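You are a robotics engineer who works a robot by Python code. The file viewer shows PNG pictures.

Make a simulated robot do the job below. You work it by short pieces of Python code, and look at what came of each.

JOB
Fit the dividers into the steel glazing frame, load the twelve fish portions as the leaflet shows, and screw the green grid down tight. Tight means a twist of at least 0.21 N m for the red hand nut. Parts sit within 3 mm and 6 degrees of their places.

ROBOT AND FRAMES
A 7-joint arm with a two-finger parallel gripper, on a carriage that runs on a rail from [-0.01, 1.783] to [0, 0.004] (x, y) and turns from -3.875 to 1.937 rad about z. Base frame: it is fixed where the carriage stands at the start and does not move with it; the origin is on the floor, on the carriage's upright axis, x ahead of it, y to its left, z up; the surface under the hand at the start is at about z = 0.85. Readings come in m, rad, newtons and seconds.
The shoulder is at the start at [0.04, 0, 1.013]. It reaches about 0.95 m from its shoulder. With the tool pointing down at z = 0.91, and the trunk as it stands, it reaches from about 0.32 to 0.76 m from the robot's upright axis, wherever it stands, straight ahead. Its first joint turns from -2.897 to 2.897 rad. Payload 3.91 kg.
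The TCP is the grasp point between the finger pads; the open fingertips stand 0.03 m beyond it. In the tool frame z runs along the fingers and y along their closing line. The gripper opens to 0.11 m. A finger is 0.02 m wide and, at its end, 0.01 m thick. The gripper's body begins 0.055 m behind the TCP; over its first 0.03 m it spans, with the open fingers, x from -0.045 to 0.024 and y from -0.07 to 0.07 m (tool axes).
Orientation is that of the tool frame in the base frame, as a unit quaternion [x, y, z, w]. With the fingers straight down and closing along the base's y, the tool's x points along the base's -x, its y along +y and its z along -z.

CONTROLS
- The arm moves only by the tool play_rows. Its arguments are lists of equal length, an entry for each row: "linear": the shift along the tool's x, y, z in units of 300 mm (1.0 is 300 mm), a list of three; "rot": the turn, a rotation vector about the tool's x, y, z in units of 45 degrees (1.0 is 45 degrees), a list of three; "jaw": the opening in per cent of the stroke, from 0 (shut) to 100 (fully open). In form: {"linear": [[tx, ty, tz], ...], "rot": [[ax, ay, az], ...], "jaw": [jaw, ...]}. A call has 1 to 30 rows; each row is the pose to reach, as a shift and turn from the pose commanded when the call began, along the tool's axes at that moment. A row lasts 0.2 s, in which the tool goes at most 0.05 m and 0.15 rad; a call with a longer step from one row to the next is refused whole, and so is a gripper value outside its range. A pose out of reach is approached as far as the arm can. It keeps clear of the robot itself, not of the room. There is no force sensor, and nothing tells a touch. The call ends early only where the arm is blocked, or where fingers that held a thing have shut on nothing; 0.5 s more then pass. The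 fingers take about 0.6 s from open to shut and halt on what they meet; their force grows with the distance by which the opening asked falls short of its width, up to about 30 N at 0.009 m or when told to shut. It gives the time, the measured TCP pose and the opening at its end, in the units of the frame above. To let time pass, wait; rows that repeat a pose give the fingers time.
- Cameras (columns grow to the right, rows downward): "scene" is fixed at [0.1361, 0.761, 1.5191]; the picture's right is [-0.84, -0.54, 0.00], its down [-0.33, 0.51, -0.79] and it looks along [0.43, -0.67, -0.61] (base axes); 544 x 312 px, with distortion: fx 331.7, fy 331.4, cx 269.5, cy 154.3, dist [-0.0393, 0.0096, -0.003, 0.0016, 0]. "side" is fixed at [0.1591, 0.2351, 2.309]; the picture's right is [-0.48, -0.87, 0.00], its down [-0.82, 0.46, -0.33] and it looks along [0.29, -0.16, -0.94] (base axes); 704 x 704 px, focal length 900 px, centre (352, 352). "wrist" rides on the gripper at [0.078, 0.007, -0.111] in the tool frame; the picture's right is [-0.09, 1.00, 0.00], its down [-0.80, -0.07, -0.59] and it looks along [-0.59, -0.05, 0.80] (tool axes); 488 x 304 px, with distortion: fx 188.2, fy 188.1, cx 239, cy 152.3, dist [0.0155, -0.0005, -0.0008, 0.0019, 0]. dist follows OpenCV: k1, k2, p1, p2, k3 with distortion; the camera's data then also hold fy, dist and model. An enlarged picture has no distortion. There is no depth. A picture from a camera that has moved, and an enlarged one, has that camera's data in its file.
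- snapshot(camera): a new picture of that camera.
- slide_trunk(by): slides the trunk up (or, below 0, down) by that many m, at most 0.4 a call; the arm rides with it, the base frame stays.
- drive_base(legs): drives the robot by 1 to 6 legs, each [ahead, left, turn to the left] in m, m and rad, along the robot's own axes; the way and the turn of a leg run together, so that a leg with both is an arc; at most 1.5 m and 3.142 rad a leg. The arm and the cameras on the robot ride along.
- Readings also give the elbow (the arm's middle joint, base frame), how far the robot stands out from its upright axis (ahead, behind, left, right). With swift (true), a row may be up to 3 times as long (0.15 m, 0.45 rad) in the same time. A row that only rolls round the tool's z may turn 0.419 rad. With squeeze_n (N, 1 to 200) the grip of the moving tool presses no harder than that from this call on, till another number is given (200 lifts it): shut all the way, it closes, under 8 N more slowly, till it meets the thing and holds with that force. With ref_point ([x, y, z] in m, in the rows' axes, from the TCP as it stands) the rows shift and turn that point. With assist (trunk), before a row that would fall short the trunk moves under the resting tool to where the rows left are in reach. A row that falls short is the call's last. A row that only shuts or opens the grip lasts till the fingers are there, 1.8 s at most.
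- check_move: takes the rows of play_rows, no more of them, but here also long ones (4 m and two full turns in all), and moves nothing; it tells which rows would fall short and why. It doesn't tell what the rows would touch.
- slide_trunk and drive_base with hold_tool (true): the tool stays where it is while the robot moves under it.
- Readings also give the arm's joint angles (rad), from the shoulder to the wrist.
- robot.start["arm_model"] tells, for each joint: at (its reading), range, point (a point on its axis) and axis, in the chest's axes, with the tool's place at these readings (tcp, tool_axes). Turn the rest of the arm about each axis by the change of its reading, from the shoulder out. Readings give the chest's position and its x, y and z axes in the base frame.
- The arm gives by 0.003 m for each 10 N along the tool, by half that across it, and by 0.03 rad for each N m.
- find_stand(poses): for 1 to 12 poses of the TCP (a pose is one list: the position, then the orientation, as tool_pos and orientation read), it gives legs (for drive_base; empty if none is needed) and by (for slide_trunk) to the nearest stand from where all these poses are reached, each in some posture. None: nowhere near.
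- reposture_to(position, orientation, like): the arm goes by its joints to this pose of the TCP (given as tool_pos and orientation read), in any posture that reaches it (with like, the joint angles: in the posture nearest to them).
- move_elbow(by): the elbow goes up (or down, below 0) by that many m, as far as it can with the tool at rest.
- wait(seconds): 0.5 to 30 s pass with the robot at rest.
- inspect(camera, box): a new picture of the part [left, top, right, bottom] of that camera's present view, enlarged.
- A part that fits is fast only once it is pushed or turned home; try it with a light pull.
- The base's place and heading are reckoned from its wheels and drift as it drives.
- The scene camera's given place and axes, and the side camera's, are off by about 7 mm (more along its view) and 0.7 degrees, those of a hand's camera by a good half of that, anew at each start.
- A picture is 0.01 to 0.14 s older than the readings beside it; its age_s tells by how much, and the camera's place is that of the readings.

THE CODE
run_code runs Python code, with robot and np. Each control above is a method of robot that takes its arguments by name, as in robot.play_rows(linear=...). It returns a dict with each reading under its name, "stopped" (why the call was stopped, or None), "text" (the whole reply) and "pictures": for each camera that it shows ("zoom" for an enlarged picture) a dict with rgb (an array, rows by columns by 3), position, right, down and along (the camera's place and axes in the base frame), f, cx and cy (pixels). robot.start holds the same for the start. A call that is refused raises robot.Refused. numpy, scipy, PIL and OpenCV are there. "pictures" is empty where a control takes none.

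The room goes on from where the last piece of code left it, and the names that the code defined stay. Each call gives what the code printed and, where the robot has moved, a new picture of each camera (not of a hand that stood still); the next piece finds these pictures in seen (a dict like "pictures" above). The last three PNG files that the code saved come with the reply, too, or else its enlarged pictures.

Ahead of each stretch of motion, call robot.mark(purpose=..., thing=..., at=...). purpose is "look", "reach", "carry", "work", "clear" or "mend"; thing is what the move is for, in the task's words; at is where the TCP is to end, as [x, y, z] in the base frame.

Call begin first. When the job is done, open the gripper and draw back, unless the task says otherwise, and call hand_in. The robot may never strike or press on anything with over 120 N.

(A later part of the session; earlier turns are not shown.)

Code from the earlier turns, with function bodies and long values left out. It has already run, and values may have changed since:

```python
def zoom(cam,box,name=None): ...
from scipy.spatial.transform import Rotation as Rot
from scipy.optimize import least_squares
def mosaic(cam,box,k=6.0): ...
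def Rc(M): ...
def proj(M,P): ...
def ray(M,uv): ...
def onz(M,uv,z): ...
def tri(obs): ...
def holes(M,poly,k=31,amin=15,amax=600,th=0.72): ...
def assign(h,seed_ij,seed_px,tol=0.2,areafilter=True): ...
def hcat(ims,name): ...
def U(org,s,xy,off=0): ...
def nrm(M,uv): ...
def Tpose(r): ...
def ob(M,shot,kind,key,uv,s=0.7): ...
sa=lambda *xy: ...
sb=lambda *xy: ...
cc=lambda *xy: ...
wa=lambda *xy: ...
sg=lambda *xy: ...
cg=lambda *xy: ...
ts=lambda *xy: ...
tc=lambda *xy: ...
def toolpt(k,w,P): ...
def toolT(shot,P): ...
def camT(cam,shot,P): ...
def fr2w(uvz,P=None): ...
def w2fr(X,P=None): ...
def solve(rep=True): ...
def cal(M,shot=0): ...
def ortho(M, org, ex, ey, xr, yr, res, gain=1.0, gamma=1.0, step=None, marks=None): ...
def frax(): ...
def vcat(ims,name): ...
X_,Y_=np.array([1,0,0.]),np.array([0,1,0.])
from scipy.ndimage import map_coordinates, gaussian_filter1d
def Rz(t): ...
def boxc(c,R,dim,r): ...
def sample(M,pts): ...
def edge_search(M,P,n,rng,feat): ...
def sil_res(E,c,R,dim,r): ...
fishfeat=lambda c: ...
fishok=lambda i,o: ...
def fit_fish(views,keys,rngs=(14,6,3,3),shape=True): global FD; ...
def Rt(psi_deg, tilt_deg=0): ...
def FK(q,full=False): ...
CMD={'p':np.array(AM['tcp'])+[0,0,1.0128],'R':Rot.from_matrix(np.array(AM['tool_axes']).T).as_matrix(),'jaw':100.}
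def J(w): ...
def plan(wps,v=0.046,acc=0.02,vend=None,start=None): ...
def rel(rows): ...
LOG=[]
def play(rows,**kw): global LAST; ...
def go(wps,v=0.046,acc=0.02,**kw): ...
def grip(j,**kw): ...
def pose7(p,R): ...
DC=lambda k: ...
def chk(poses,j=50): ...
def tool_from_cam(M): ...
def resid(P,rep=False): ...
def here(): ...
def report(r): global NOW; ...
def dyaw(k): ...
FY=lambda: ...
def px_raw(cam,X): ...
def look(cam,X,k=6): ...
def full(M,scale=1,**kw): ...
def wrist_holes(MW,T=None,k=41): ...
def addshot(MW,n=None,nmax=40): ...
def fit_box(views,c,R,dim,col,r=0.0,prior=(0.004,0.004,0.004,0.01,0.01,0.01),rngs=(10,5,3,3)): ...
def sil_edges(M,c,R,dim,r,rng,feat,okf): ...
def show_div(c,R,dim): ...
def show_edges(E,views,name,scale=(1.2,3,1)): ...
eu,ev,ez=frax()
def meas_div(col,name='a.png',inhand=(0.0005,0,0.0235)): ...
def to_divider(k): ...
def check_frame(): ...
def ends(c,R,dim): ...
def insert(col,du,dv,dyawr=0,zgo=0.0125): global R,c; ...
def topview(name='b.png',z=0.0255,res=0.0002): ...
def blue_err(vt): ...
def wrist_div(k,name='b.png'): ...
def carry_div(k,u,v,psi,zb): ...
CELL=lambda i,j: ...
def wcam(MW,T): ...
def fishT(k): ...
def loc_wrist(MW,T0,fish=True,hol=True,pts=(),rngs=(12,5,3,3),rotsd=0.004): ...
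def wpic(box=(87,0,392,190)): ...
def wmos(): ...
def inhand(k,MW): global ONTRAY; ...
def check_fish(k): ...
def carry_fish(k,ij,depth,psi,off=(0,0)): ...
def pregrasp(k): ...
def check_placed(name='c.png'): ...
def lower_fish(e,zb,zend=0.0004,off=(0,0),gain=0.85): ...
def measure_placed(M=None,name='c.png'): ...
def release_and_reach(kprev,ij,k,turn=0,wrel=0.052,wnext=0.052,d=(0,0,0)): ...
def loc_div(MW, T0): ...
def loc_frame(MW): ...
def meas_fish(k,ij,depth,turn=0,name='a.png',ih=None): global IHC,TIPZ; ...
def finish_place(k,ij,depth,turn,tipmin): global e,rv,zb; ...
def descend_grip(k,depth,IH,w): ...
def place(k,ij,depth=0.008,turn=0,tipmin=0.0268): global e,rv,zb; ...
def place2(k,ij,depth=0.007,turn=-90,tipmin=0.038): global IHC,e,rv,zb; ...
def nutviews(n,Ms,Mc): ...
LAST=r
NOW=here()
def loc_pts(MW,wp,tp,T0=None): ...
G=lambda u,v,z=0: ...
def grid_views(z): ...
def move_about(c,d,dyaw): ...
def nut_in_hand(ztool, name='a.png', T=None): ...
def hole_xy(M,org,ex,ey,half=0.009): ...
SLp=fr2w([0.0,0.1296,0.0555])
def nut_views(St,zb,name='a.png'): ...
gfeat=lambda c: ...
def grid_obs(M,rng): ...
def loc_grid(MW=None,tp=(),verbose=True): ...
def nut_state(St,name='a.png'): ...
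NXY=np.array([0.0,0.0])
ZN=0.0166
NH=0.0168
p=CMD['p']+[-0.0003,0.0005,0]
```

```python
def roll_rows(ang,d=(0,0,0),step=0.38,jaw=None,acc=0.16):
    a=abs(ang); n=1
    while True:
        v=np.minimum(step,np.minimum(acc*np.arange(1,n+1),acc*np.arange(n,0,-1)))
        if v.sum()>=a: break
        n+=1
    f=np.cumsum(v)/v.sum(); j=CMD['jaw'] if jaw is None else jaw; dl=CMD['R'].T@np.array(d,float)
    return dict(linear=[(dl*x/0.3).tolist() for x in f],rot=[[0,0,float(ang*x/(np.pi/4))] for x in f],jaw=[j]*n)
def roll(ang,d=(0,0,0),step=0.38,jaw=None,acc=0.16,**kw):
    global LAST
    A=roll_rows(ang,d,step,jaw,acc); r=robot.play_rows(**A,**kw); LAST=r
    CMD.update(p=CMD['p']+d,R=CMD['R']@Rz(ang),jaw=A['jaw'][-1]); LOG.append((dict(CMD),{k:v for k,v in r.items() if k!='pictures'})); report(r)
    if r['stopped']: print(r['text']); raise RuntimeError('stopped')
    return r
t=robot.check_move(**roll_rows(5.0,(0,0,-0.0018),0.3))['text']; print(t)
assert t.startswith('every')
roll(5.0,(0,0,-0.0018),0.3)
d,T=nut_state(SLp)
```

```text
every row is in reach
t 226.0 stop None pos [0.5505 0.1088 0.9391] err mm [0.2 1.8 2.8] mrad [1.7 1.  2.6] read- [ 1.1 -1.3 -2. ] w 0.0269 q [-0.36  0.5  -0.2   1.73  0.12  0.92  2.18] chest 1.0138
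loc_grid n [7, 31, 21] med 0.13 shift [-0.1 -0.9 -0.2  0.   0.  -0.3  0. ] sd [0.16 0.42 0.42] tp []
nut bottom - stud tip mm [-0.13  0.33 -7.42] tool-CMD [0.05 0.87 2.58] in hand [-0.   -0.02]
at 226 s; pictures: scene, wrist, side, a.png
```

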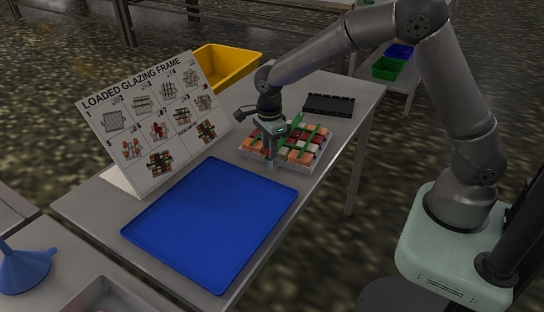

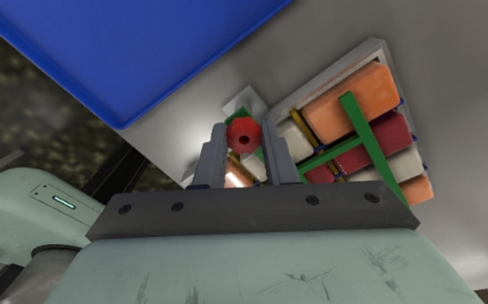

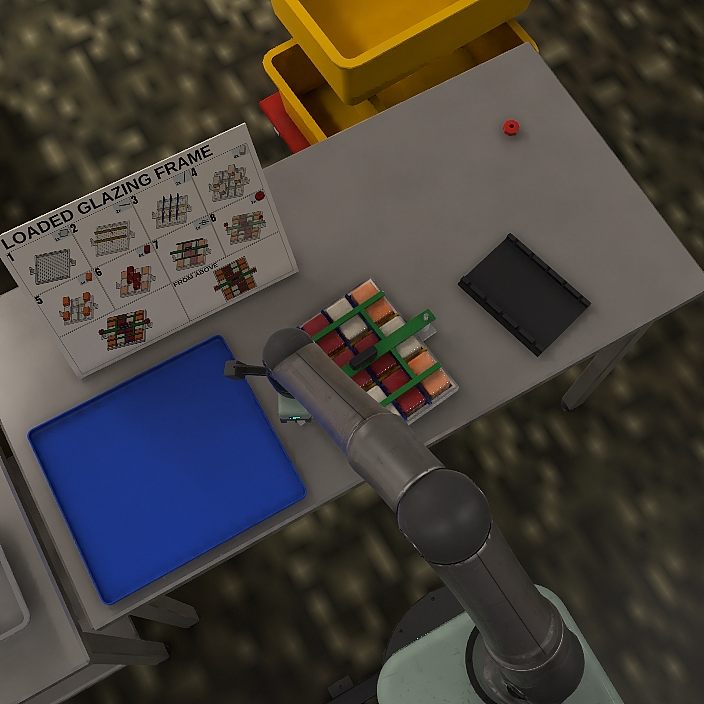

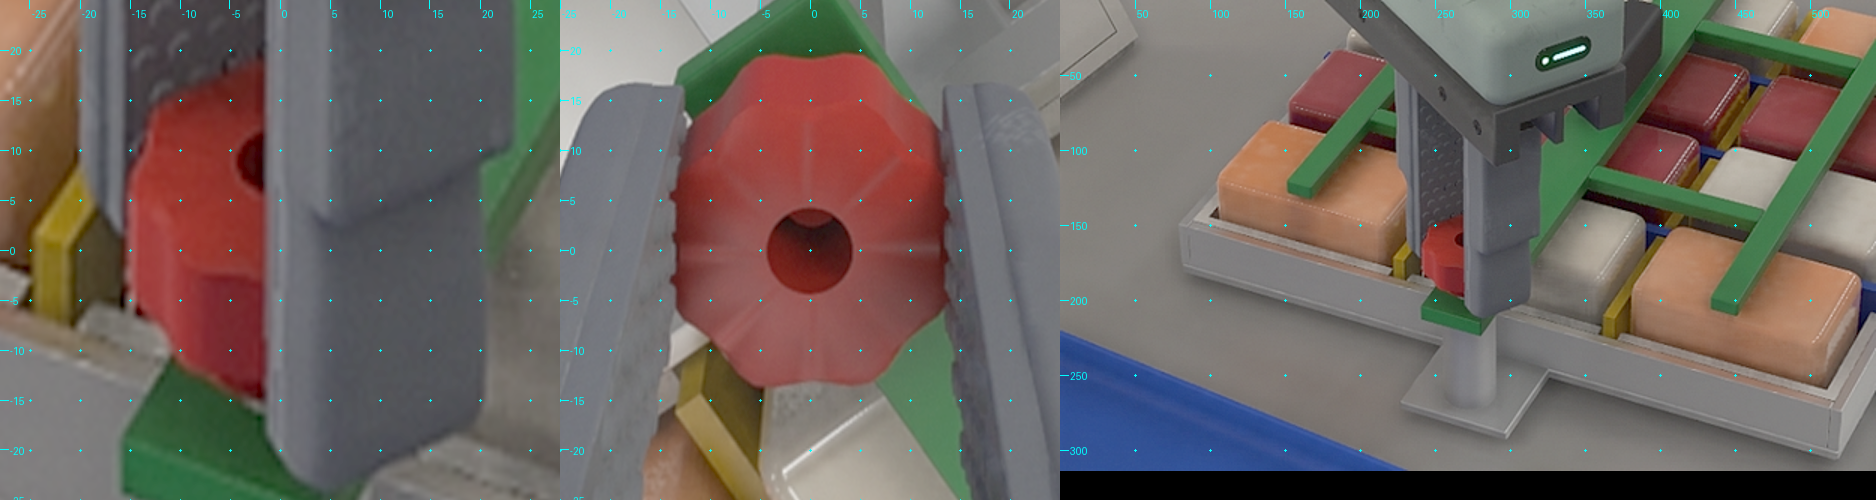

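```python
def nut_height(St,name=None):
    a=look('scene',St+[0,0,0.01]); dd=a['position']-St; dd[2]=0; dd/=np.linalg.norm(dd)
    im=ortho(a,St,np.cross(ez,dd),ez,(-0.028,0.028),(-0.025,0.025),0.0001,gamma=0.6)
    return a,im
def rewind(ang,dz,St,name='b.png'):
    play([(CMD['p']+dz*ez,CMD['R'],J(0.040))])
    t=robot.check_move(**roll_rows(-ang))['text']; assert t.startswith('every'),t
    roll(-ang)
    a,im=nut_height(St); M,im2=nut_in_hand(ZN); xy,dia=hole_xy(M,[0,0,ZN],X_,Y_); print('nut in open hand',(xy*1000).round(2))
    hcat([im,im2],name); return xy
xy=rewind(np.radians(315),0.002,SLp)
print(robot.check_move(**roll_rows(2*np.pi,(0,0,-0.00125)))['text'])
```

```text
t 226.6 stop None pos [0.5504 0.1063 0.9373] err mm [ 0.  -0.7 -1. ] mrad [ 2.6 -0.9  1.7] read- [0.7 0.7 0.4] w 0.0403 q [-0.36  0.5  -0.2   1.73  0.12  0.92  2.18] chest 1.0138
t 230.3 stop None pos [0.5522 0.1064 0.9394] err mm [ 1.9 -0.6  1.1] mrad [-3.8  2.4  1.5] read- [-0.6  0.8 -1.8] w 0.0403 q [ 0.51  0.75  1.05  1.73 -0.72  1.11 -2.66] chest 1.0144
nut in open hand [ 0.31 -1.81]
every row is in reach
at 230 s; pictures: scene, wrist, side, b.png
```

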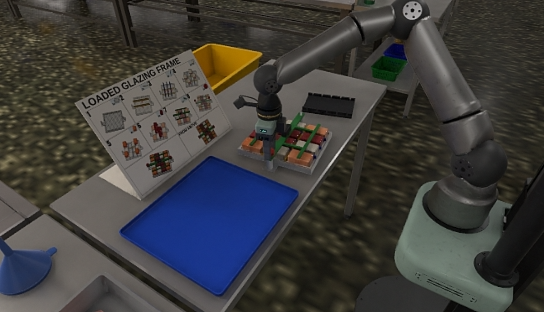

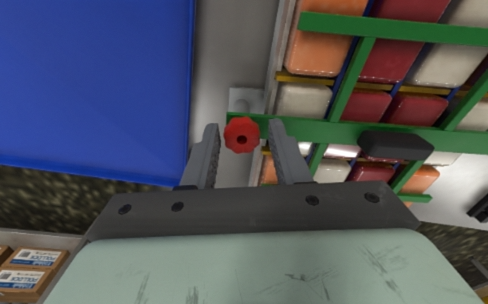

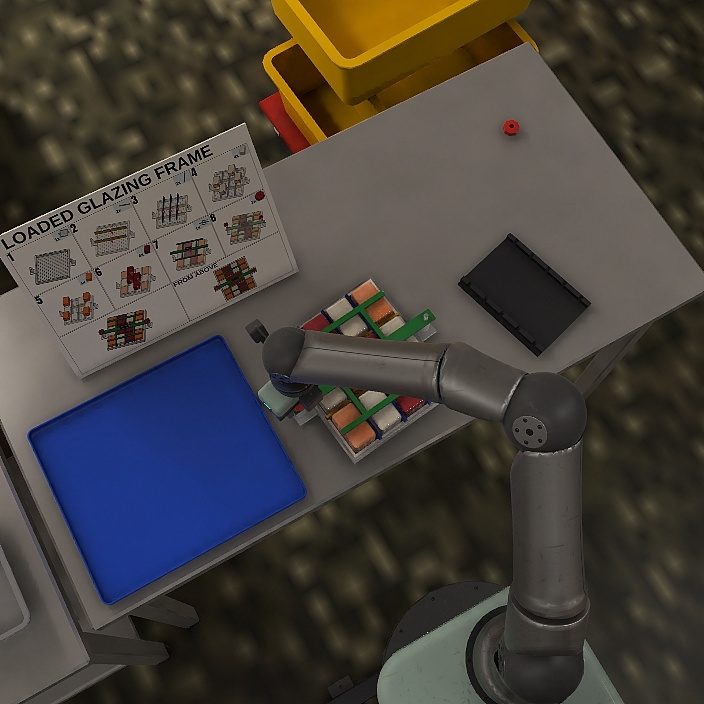

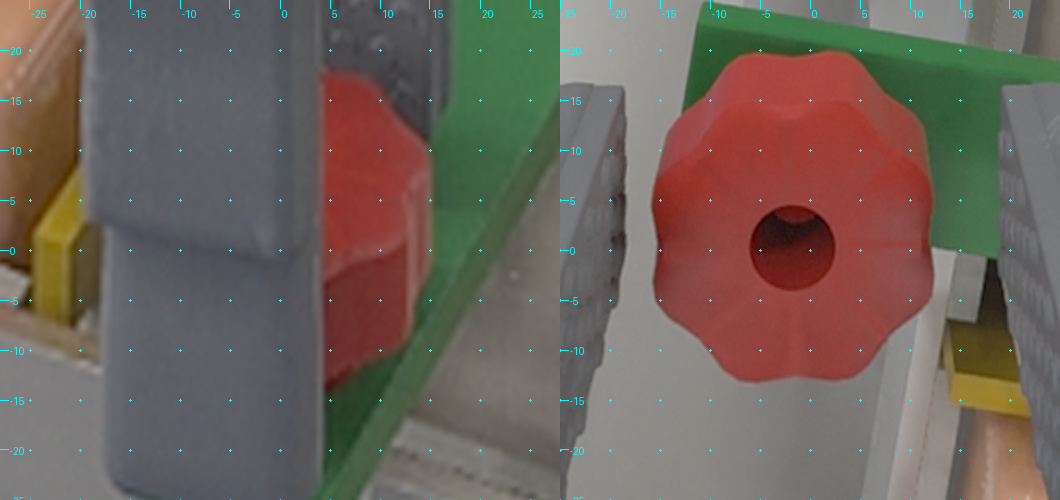

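```python
def bore_depth(M,xy):
    # how far the stud's tip lies under the nut's top, from the tip's rim seen in the bore
    cp=M['position']; dirn=(cp[:2]-xy); L=np.linalg.norm(dirn); dirn/=L; t=np.arange(-0.003,0.0037,0.00002)
    P=np.zeros((5,len(t),3)); P[...,:2]=xy+t[None,:,None]*dirn+np.linspace(-0.0004,0.0004,5)[:,None,None]*np.array([-dirn[1],dirn[0]]); P[...,2]=ZN
    g=gaussian_filter1d(sample(M,proj(M,P)).sum(-1).mean(0),4,order=1); e=t[g.argmax()]
    h=ZN-cp[2]; return h*((L+0.00305)/(L-e)-1)
def nut_check(name='a.png'):
    M,im=nut_in_hand(ZN); xy,dia=hole_xy(M,[0,0,ZN],X_,Y_)
    # the bore's outline as a circle, whatever shows inside it
    th=np.radians(np.arange(0,360,6)); n=np.c_[np.cos(th),np.sin(th)]
    for it in range(3):
        rr=np.arange(0.0033,0.0055,0.00002); P=np.zeros((len(th),len(rr),3)); P[...,:2]=xy+rr[None,:,None]*n[:,None,:]; P[...,2]=ZN
        g=gaussian_filter1d(sample(M,proj(M,P))[...,0],4,axis=1,order=1); Q=xy+rr[g.argmax(1)][:,None]*n
        s=least_squares(lambda c:(np.linalg.norm(Q-c[:2],axis=1)-c[2])*1e4,np.r_[xy,0.0043],loss='cauchy',x_scale=1e-3).x; xy=s[:2]
    D=bore_depth(M,xy)
    # turn of the lobes against the fingers, from the top face's far outline
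    th=np.radians(np.arange(180-45,180+45,1.0)); n=np.c_[np.cos(th),np.sin(th)]; rr=np.arange(0.0115,0.0165,0.00002)
    P=np.zeros((len(th),len(rr),3)); P[...,:2]=xy+rr[None,:,None]*n[:,None,:]; P[...,2]=ZN; c=sample(M,proj(M,P))
    ro=rr[(-gaussian_filter1d(c[...,0]-c[...,1],4,axis=1,order=1)).argmax(1)]
    A=np.c_[np.ones(len(th)),np.cos(th),np.sin(th),np.cos(8*th),np.sin(8*th)]; k=np.linalg.lstsq(A,ro,rcond=None)[0]; ph=np.arctan2(-k[4],-k[3])/8
    yaw=Rot.from_matrix(CMD['R'].T@NOW[1]).as_rotvec()[2]
    print('nut in hand',(xy*1000).round(2),'bore r',round(s[2]*1000,2),'tip depth mm',round(D*1000,2),'nut vs fingers mrad',round(ph*1000,1),'hand vs aim mrad',round(yaw*1000,1),'w',LAST['gripper_width'])
    return xy,D,ph,im
def regrip(xy,sq=12): play([(CMD['p']+CMD['R']@np.r_[0.4*xy[0],0.5*xy[1],0],CMD['R'],0)],squeeze_n=sq)
xy,D0,ph,im0=nut_check()
regrip(xy); roll(2*np.pi,(0,0,-0.00125))
_,D1,ph,im1=nut_check()
assert 0.0008<D0-D1<0.0017
rewind(2*np.pi,0,SLp); xy,D,ph,im2=nut_check()
regrip(xy); roll(2*np.pi,(0,0,-0.00125))
_,D2,ph,im3=nut_check()
hcat([im1,im3,nut_height(SLp)[1]],'a.png'); print(CMD['p']-SLp)
```

```text
nut in hand [ 0.24 -1.8 ] bore r 4.3 tip depth mm 9.0 nut vs fingers mrad -26.0 hand vs aim mrad -1.5 w 0.0403
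t 231.3 stop None pos [0.5519 0.1075 0.9397] err mm [ 1.8 -0.3  1.3] mrad [-5.5  4.8  2.4] read- [-0.2  1.5 -1.5] w 0.0274 q [ 0.51  0.75  1.05  1.72 -0.72  1.11 -2.66] chest 1.0144
t 235.5 stop None pos [0.5517 0.1084 0.9369] err mm [ 1.5  0.5 -0.1] mrad [ 1.1 -0.8 -4.3] read- [-0.3  0.3 -0.4] w 0.0273 q [-0.5   0.52 -0.37  1.73  0.23  0.93  2.89] chest 1.0138
nut in hand [-0.17 -0.04] bore r 4.31 tip depth mm 7.8 nut vs fingers mrad -14.3 hand vs aim mrad 4.3 w 0.0273
t 236.0 stop None pos [0.5503 0.1075 0.9375] err mm [ 0.1 -0.3  0.4] mrad [ 2.6 -2.4  0.3] read- [ 0.6 -0.  -1.6] w 0.0402 q [-0.5   0.52 -0.37  1.74  0.23  0.93  2.88] chest 1.0139
t 240.4 stop None pos [0.5517 0.1072 0.9372] err mm [ 1.5 -0.7  0.2] mrad [-2.6  2.4  0.8] read- [-0.7  0.3 -0.6] w 0.0402 q [ 0.51  0.75  1.05  1.73 -0.72  1.11 -2.66] chest 1.0139
nut in open hand [ 0.3  -0.58]
nut in hand [ 0.26 -0.57] bore r 4.3 tip depth mm 7.77 nut vs fingers mrad -13.7 hand vs aim mrad -0.8 w 0.0402
t 241.3 stop None pos [0.5505 0.1081 0.9364] err mm [ 0.4 -0.  -0.6] mrad [-1.9  1.2  2.7] read- [ 0.2 -0.1  0.1] w 0.0274 q [ 0.51  0.75  1.05  1.73 -0.72  1.1  -2.66] chest 1.0139
t 245.5 stop None pos [0.5521 0.1079 0.937 ] err mm [ 1.9 -0.2  1.2] mrad [ 1.1 -0.7  4.6] read- [-2.4  0.7 -1.9] w 0.0273 q [-0.49  0.52 -0.37  1.74  0.23  0.93  2.88] chest 1.0141
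nut in hand [ 0.35 -0.05] bore r 4.29 tip depth mm 6.6 nut vs fingers mrad -8.3 hand vs aim mrad -4.6 w 0.0273
[-0.0003  0.0006  0.0229]
at 245 s; pictures: scene, wrist, side, b.png, a.png
```

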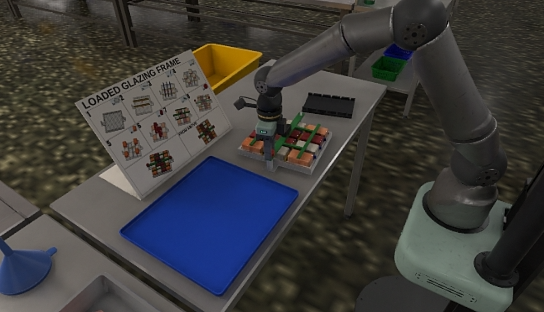

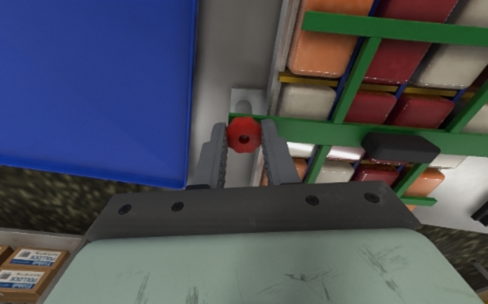

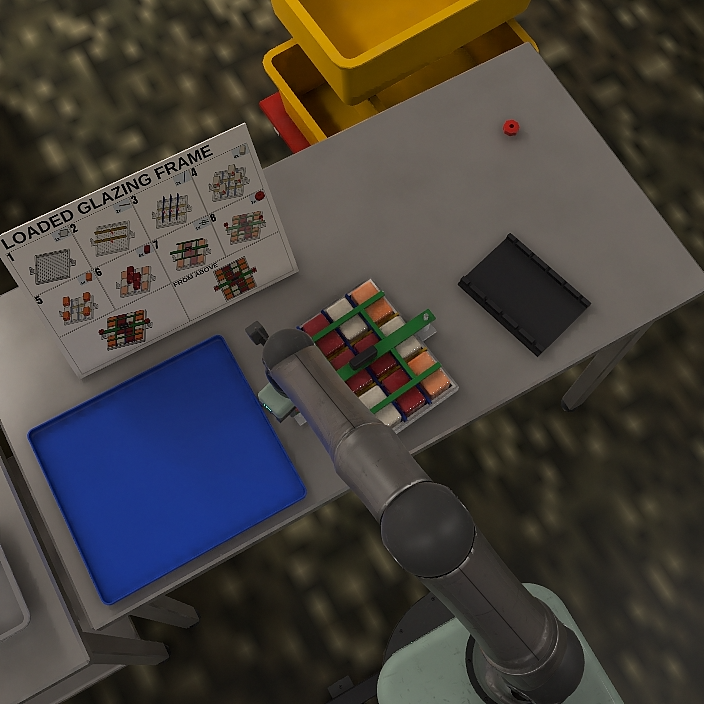

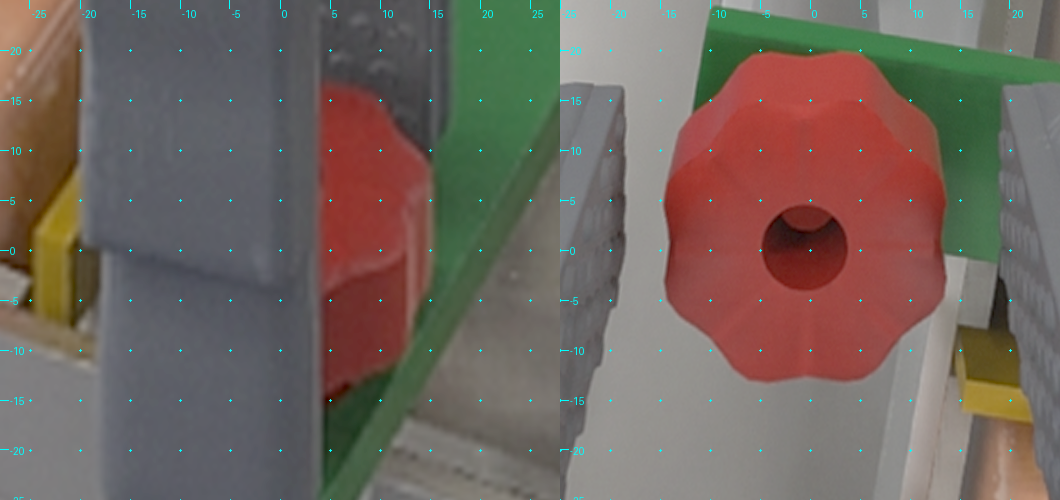

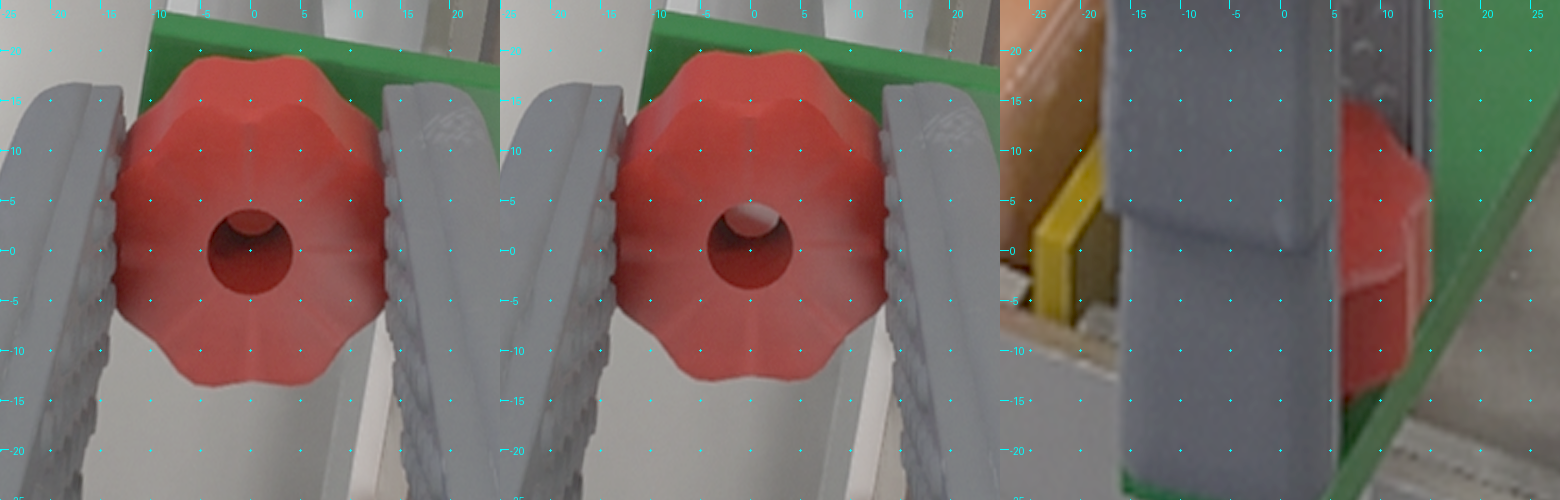

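```python
rewind(2*np.pi,0,SLp); xy,D,ph,im2=nut_check()
regrip(xy); roll(2*np.pi,(0,0,-0.00125))
_,D3,ph,im1=nut_check()
assert 0.001<D2-D3<0.0015 and abs(ph)<0.04
rewind(2*np.pi,0,SLp); xy,D,ph,im2=nut_check()
regrip(xy); roll(3.6,(0,0,-0.0007),step=0.3)
_,D4,ph,im3=nut_check()
hcat([im1,im3,nut_height(SLp)[1]],'a.png')
```

```text
t 246.0 stop None pos [0.5522 0.1078 0.937 ] err mm [ 2.  -0.4  1.2] mrad [ 1.  -0.8  3.7] read- [-2.4  0.7 -1.9] w 0.0405 q [-0.49  0.52 -0.37  1.74  0.23  0.93  2.88] chest 1.0141
t 250.3 stop None pos [0.5509 0.1089 0.9364] err mm [0.8 0.8 0.6] mrad [-3.   1.1  2.1] read- [ 0.7  0.6 -1.4] w 0.0405 q [ 0.5   0.75  1.04  1.73 -0.72  1.1  -2.66] chest 1.0138
nut in open hand [ 0.23 -0.74]
nut in hand [ 0.25 -0.71] bore r 4.3 tip depth mm 6.49 nut vs fingers mrad -9.4 hand vs aim mrad -2.1 w 0.0405
t 251.3 stop None pos [0.5507 0.1094 0.9363] err mm [0.6 0.9 0.5] mrad [-2.8  1.3  2.9] read- [ 0.7  0.6 -1.5] w 0.0272 q [ 0.5   0.75  1.04  1.73 -0.72  1.1  -2.66] chest 1.0138
t 255.5 stop None pos [0.5516 0.1081 0.9352] err mm [ 1.5 -0.4  0.6] mrad [2.9 2.7 1. ] read- [-0.8 -0.1 -1.9] w 0.0272 q [-0.48  0.52 -0.36  1.73  0.22  0.93  2.88] chest 1.0141
nut in hand [-0.05 -0.06] bore r 4.28 tip depth mm 5.34 nut vs fingers mrad -7.9 hand vs aim mrad -1.0 w 0.0272
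t 256.0 stop None pos [0.5511 0.1078 0.934 ] err mm [ 0.9 -0.8 -0.5] mrad [ 1.9  1.9 -1.5] read- [ 0.6  0.9 -1.6] w 0.0402 q [-0.48  0.52 -0.36  1.73  0.22  0.93  2.89] chest 1.014
t 260.2 stop None pos [0.5518 0.1081 0.9346] err mm [ 1.6 -0.4  0.1] mrad [-3.1 -2.6  5.1] read- [-1.5  0.5 -1.1] w 0.0402 q [ 0.5   0.75  1.04  1.74 -0.73  1.09 -2.66] chest 1.0139
nut in open hand [-0.35  0.14]
nut in hand [0.09 0.25] bore r 4.3 tip depth mm 5.41 nut vs fingers mrad -5.1 hand vs aim mrad -5.1 w 0.0402
t 261.6 stop None pos [0.5509 0.1087 0.9354] err mm [0.7 0.3 0.8] mrad [-1.3 -0.9 -0.6] read- [-0.5 -0.3 -1.9] w 0.0273 q [ 0.5   0.75  1.04  1.74 -0.73  1.09 -2.65] chest 1.0139
t 264.6 stop None pos [0.5513 0.1086 0.9342] err mm [1.  0.2 0.3] mrad [-1.2 -3.   2. ] read- [-0.7  0.3 -1.9] w 0.0295 q [-0.05  0.51  0.22  1.74 -0.13  0.91  0.49] chest 1.0145
nut in hand [-0.35 -0.08] bore r 4.29 tip depth mm 5.03 nut vs fingers mrad -373.4 hand vs aim mrad -2.0 w 0.0295
at 265 s; pictures: scene, wrist, side, b.png, a.png
```

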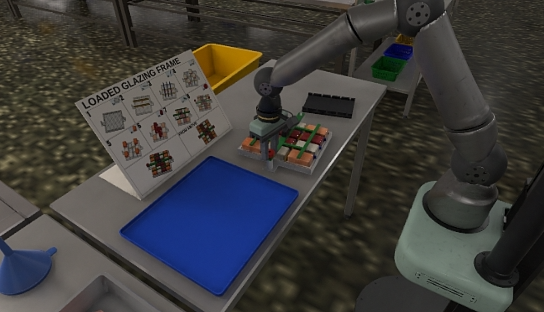

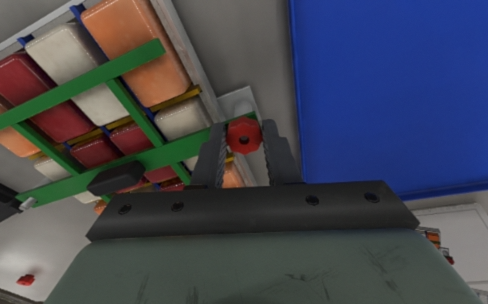

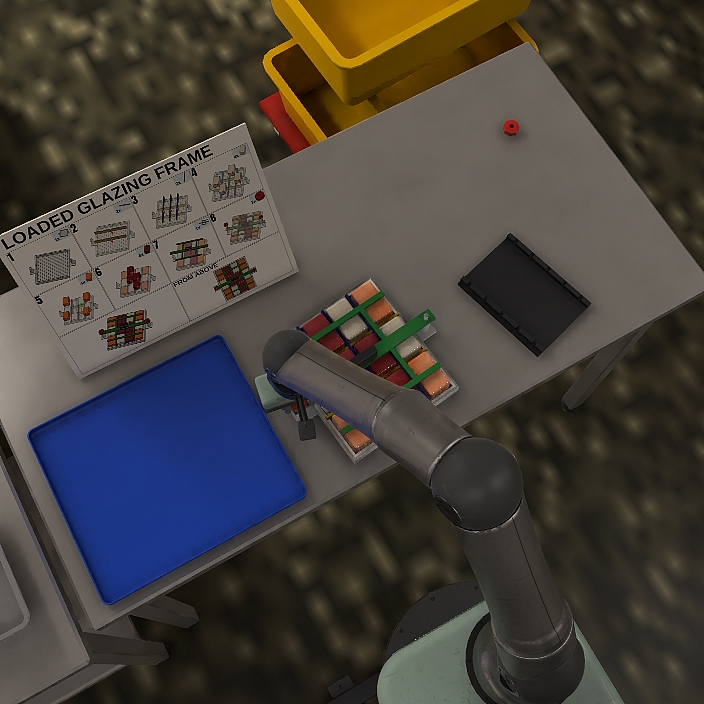

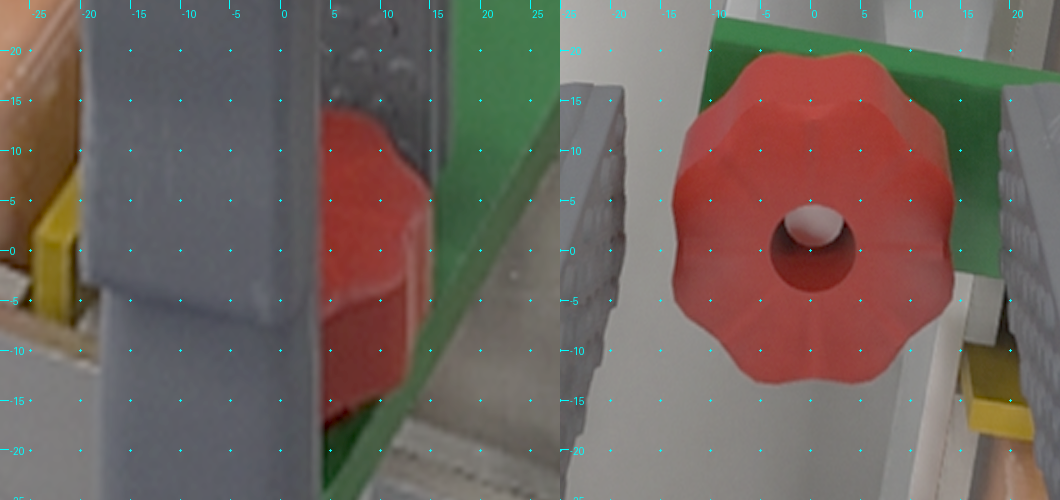

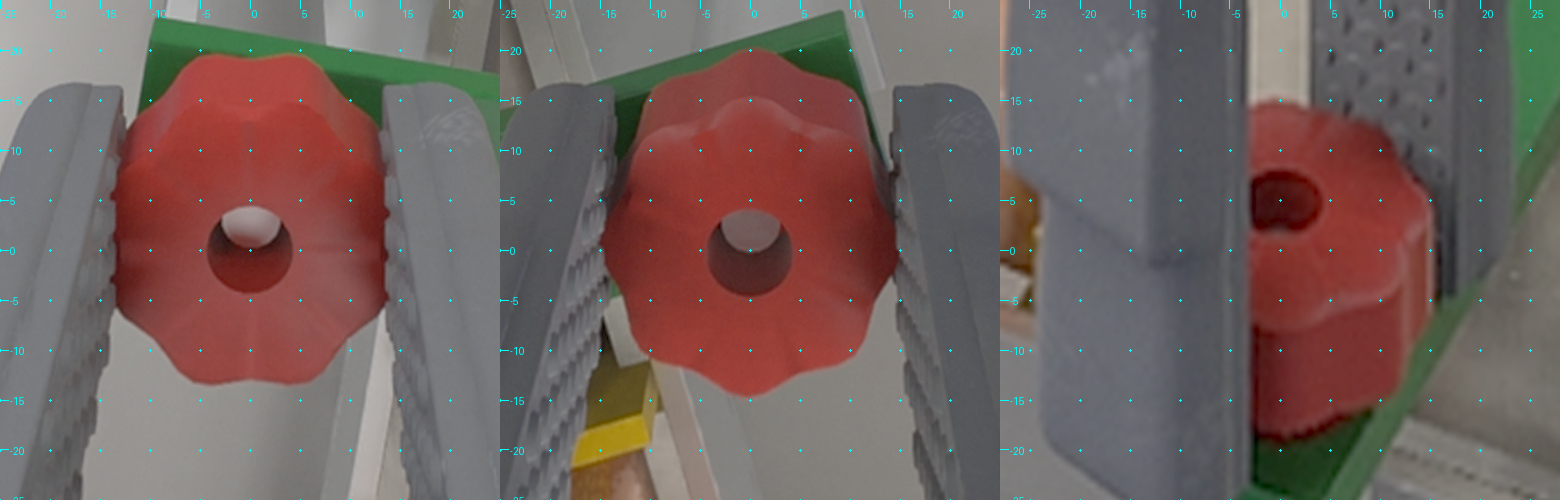

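```python
import inspect as _i
print(nut_check('a.png')[:3])
r=robot.snapshot(camera='wrist'); from PIL import Image
Image.fromarray(r['pictures']['wrist']['rgb']).resize((976,608)).save('b.png')
r=robot.snapshot(camera='side'); Image.fromarray(r['pictures']['side']['rgb']).save('c.png')
```

```text
nut in hand [-0.34 -0.08] bore r 4.3 tip depth mm 5.03 nut vs fingers mrad -374.0 hand vs aim mrad -2.0 w 0.0295
(array([-0.0003, -0.0001]), np.float64(0.005025092049808593), np.float64(-0.37396819292073774))
at 265 s; pictures: b.png, c.png
```

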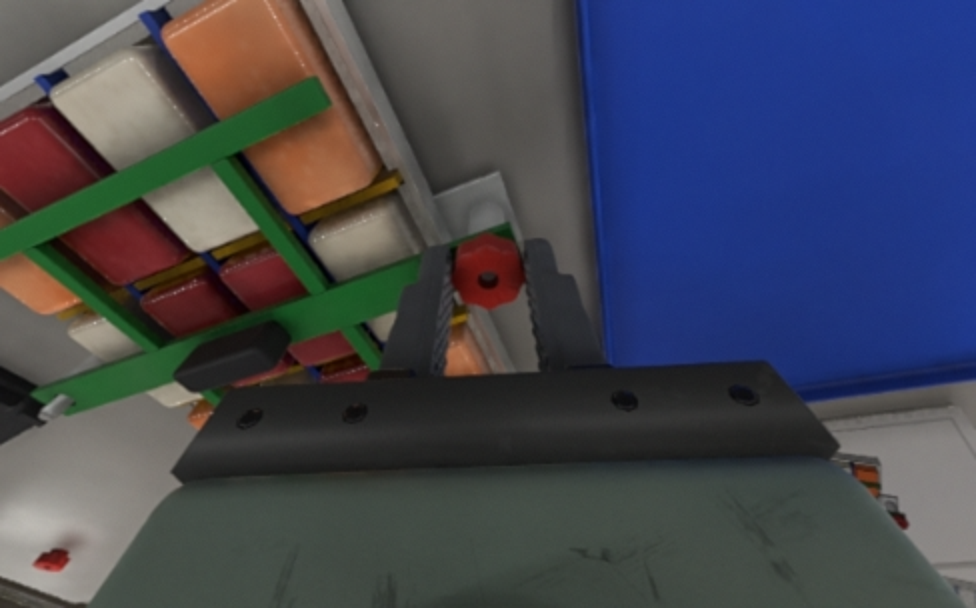

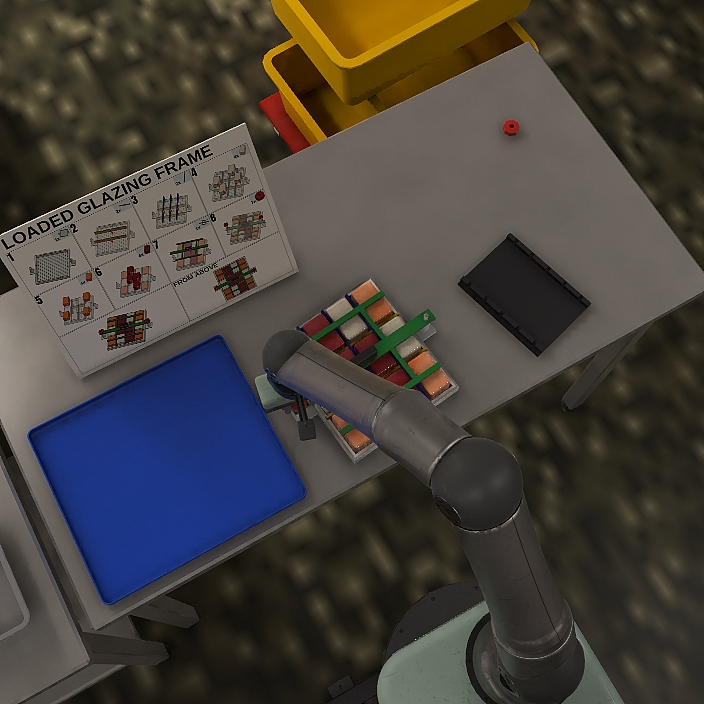

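```python
import cv2
S_before=mosaic('side',[280,260,480,470],4)
robot.mark(purpose='work',thing='red hand nut',at=[float(x) for x in CMD['p']])
roll(0.52,step=0.13,jaw=0,squeeze_n=20)
print(nut_check('a.png')[:3])
W_a=mosaic('wrist',[0,0,488,304],3)
print(type(W_a), W_a.keys() if isinstance(W_a,dict) else len(W_a))
```

```text
t 265.8 stop None pos [0.5505 0.1082 0.9336] err mm [ 0.3 -0.2 -0.2] mrad [-5.  -2.7  5.8] read- [ 0.3  0.6 -1.3] w 0.0278 q [-0.14  0.5   0.09  1.74 -0.06  0.91  0.95] chest 1.0145
nut in hand [0.72 2.04] bore r 4.43 tip depth mm 5.0 nut vs fingers mrad 46.6 hand vs aim mrad -5.8 w 0.0278
(array([0.0007, 0.002 ]), np.float64(0.004997706007259807), np.float64(0.04655133015242281))
<class 'dict'> dict_keys(['position', 'right', 'down', 'along', 'f', 'cx', 'cy', 'age_s', 'rgb', 'cam'])
at 266 s; pictures: scene, wrist, side, 988_zoom.png, 989_zoom.png, 990_zoom.png
```

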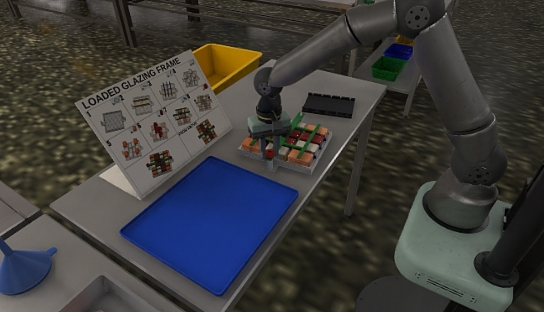

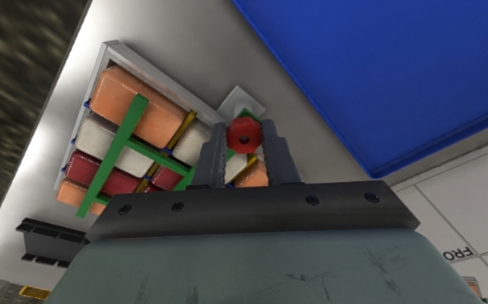

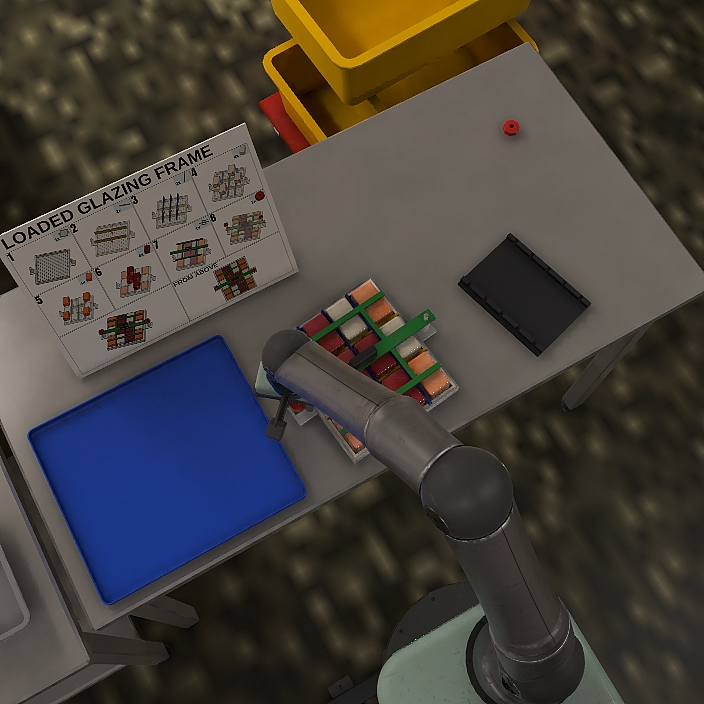

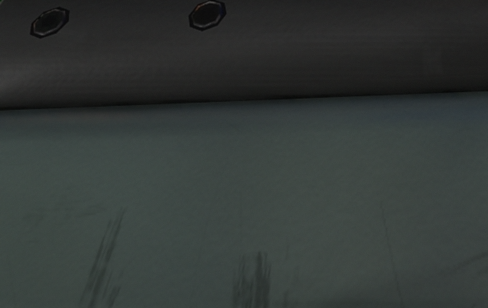

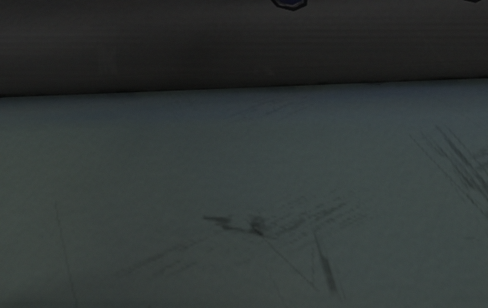

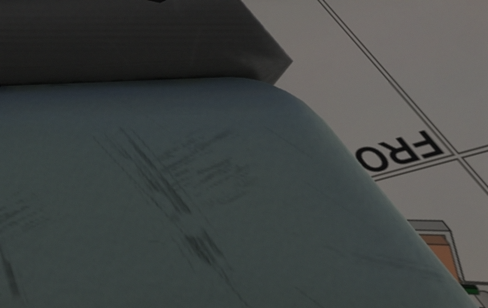

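```python
S_after=mosaic('side',[280,260,480,470],4)
def shift(A,B,box):
    a=cv2.cvtColor(A['rgb'],cv2.COLOR_RGB2GRAY).astype(np.float32)[box[1]:box[3],box[0]:box[2]]
    b=cv2.cvtColor(B['rgb'],cv2.COLOR_RGB2GRAY).astype(np.float32)[box[1]:box[3],box[0]:box[2]]
    w=np.eye(2,3,dtype=np.float32)
    cc,w=cv2.findTransformECC(a,b,w,cv2.MOTION_TRANSLATION,(3,100,1e-6),None,5)
    return w[:,2],cc
print(S_after['rgb'].shape)
print(shift(S_before,S_after,[280,50,440,200]),shift(S_before,S_after,[520,170,660,320]),shift(S_before,S_after,[600,420,740,560]))
print(nut_check('a.png')[:3])
Image.fromarray(np.hstack([S_before['rgb'],S_after['rgb']])).save('b.png')
Image.fromarray(W_a['rgb']).save('c.png')
x=nut_check('a.png')[3]; print(type(x))
(x if hasattr(x,'save') else Image.fromarray(x)).save('a.png')
```

```text
(840, 800, 3)
(array([ 0.029 , -0.0245], dtype=float32), 0.9997869217290976) (array([ 0.0221, -0.008 ], dtype=float32), 0.9991709698542617) (array([ 0.0061, -0.0039], dtype=float32), 0.9997394888249677)
nut in hand [0.4  1.27] bore r 4.22 tip depth mm 4.78 nut vs fingers mrad -1.6 hand vs aim mrad -5.8 w 0.0278
(array([0.0004, 0.0013]), np.float64(0.004779362383860487), np.float64(-0.0015808629768457082))
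nut in hand [-0.05  1.73] bore r 4.39 tip depth mm 6.07 nut vs fingers mrad 27.5 hand vs aim mrad -5.8 w 0.0278
<class 'PIL.Image.Image'>
at 266 s; pictures: b.png, c.png, a.png
```

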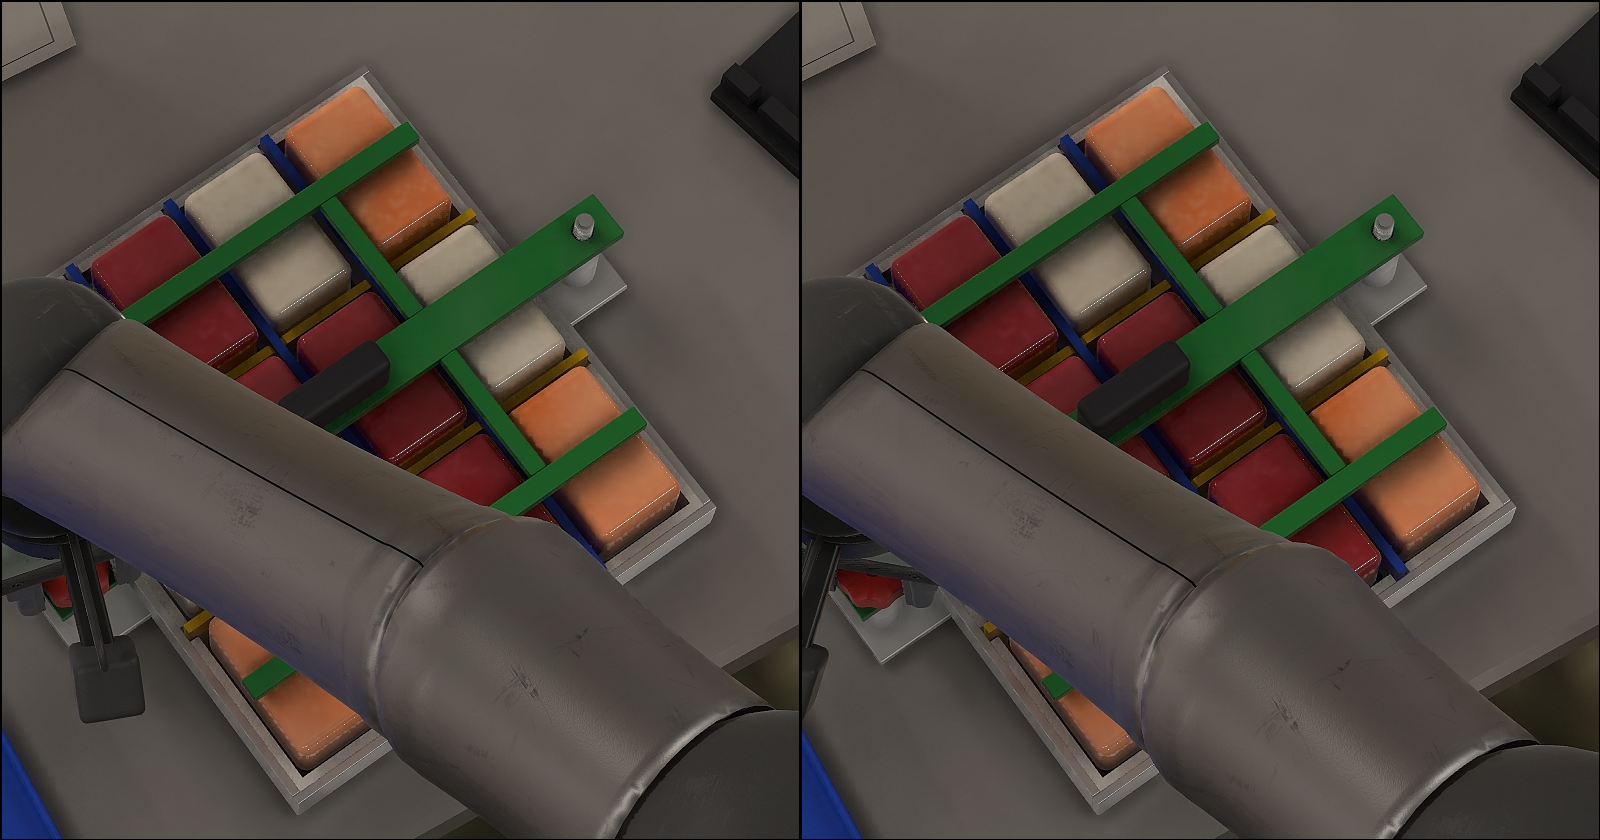

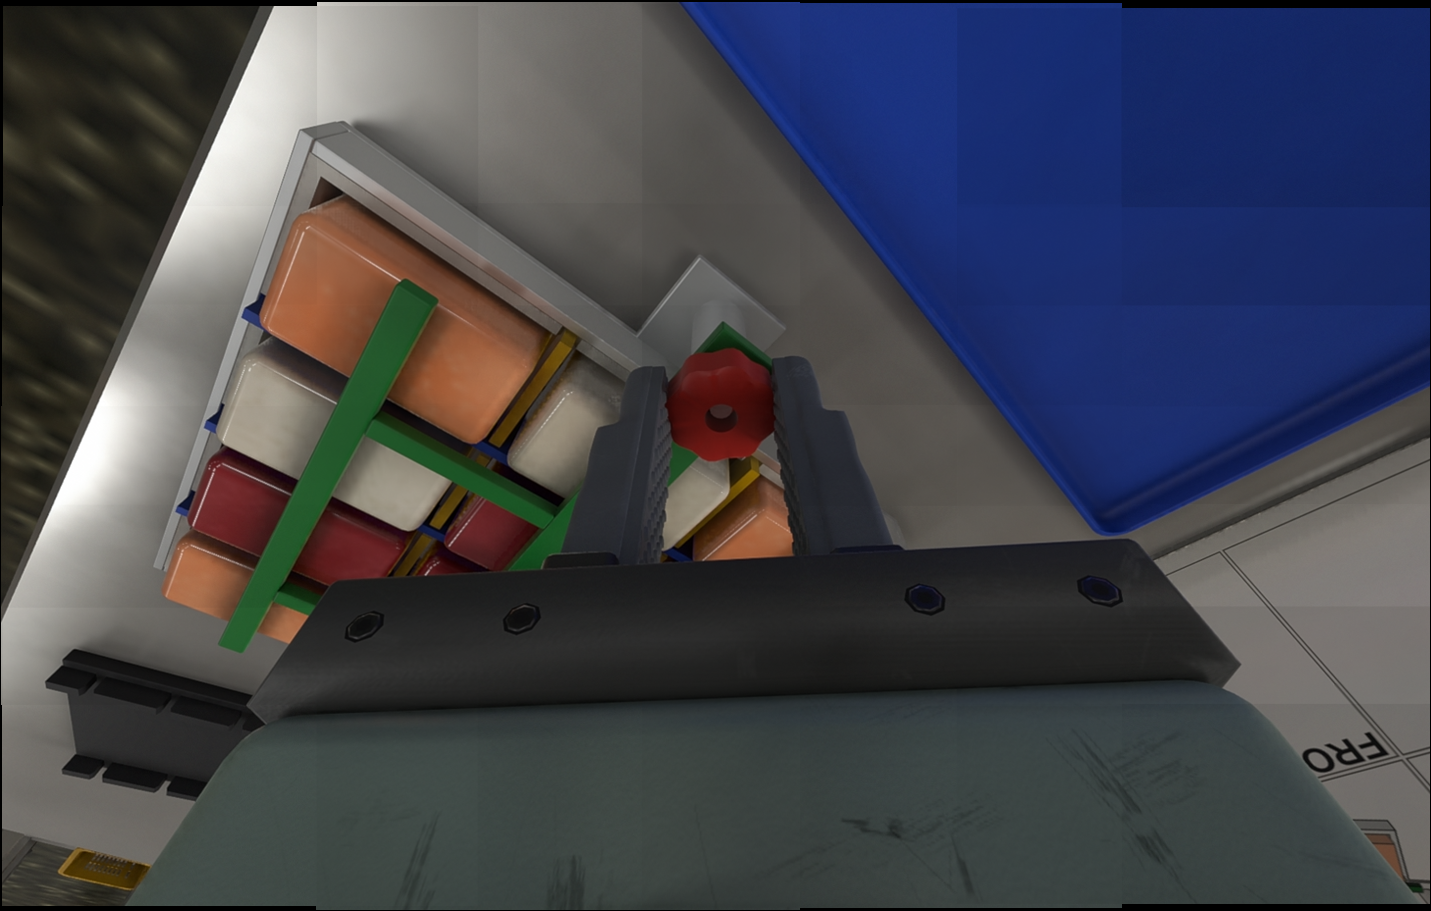

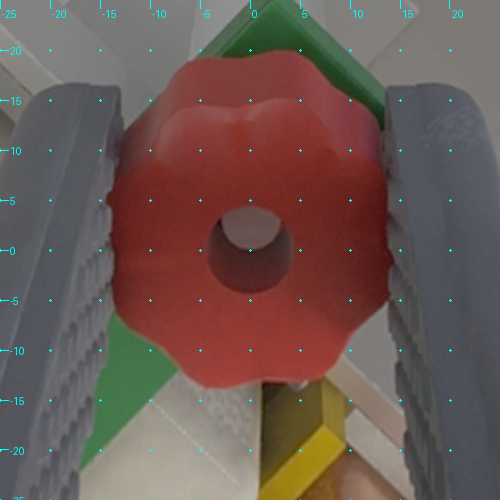

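```python
robot.mark(purpose='work',thing='red hand nut',at=[float(x) for x in CMD['p']])
roll(0.10,step=0.035,jaw=0,squeeze_n=30)
x=nut_check('a.png'); print(x[:3])
W_b=mosaic('wrist',[0,0,488,230],3)
S_after=mosaic('side',[280,260,480,470],4)
print(shift(S_before,S_after,[280,50,440,200]),shift(S_before,S_after,[520,170,660,320]),shift(S_before,S_after,[600,420,740,560]))
print(LAST['joint angles'],LAST['orientation'])
x[3].save('a.png')
```

```text
t 266.8 stop None pos [0.5518 0.1085 0.9342] err mm [1.5 0.1 0.3] mrad [-0.2  0.4 13.2] read- [-1.   0.2 -1.9] w 0.0277 q [-0.16  0.5   0.07  1.74 -0.04  0.91  1.03] chest 1.0145
nut in hand [-0.09 -0.09] bore r 4.29 tip depth mm 5.04 nut vs fingers mrad -97.7 hand vs aim mrad -13.2 w 0.0277
(array([-0.0001, -0.0001]), np.float64(0.005040715957597009), np.float64(-0.09772754560226699))
(array([ 0.0551, -0.0022], dtype=float32), 0.9997475531140377) (array([ 0.0623, -0.0088], dtype=float32), 0.9990301375114288) (array([0.0243, 0.0279], dtype=float32), 0.9997218699646206)
[-0.159, 0.501, 0.073, 1.735, -0.045, 0.909, 1.026] [0.379, 0.925, -0.001, -0.001]
at 267 s; pictures: scene, wrist, side, a.png
```

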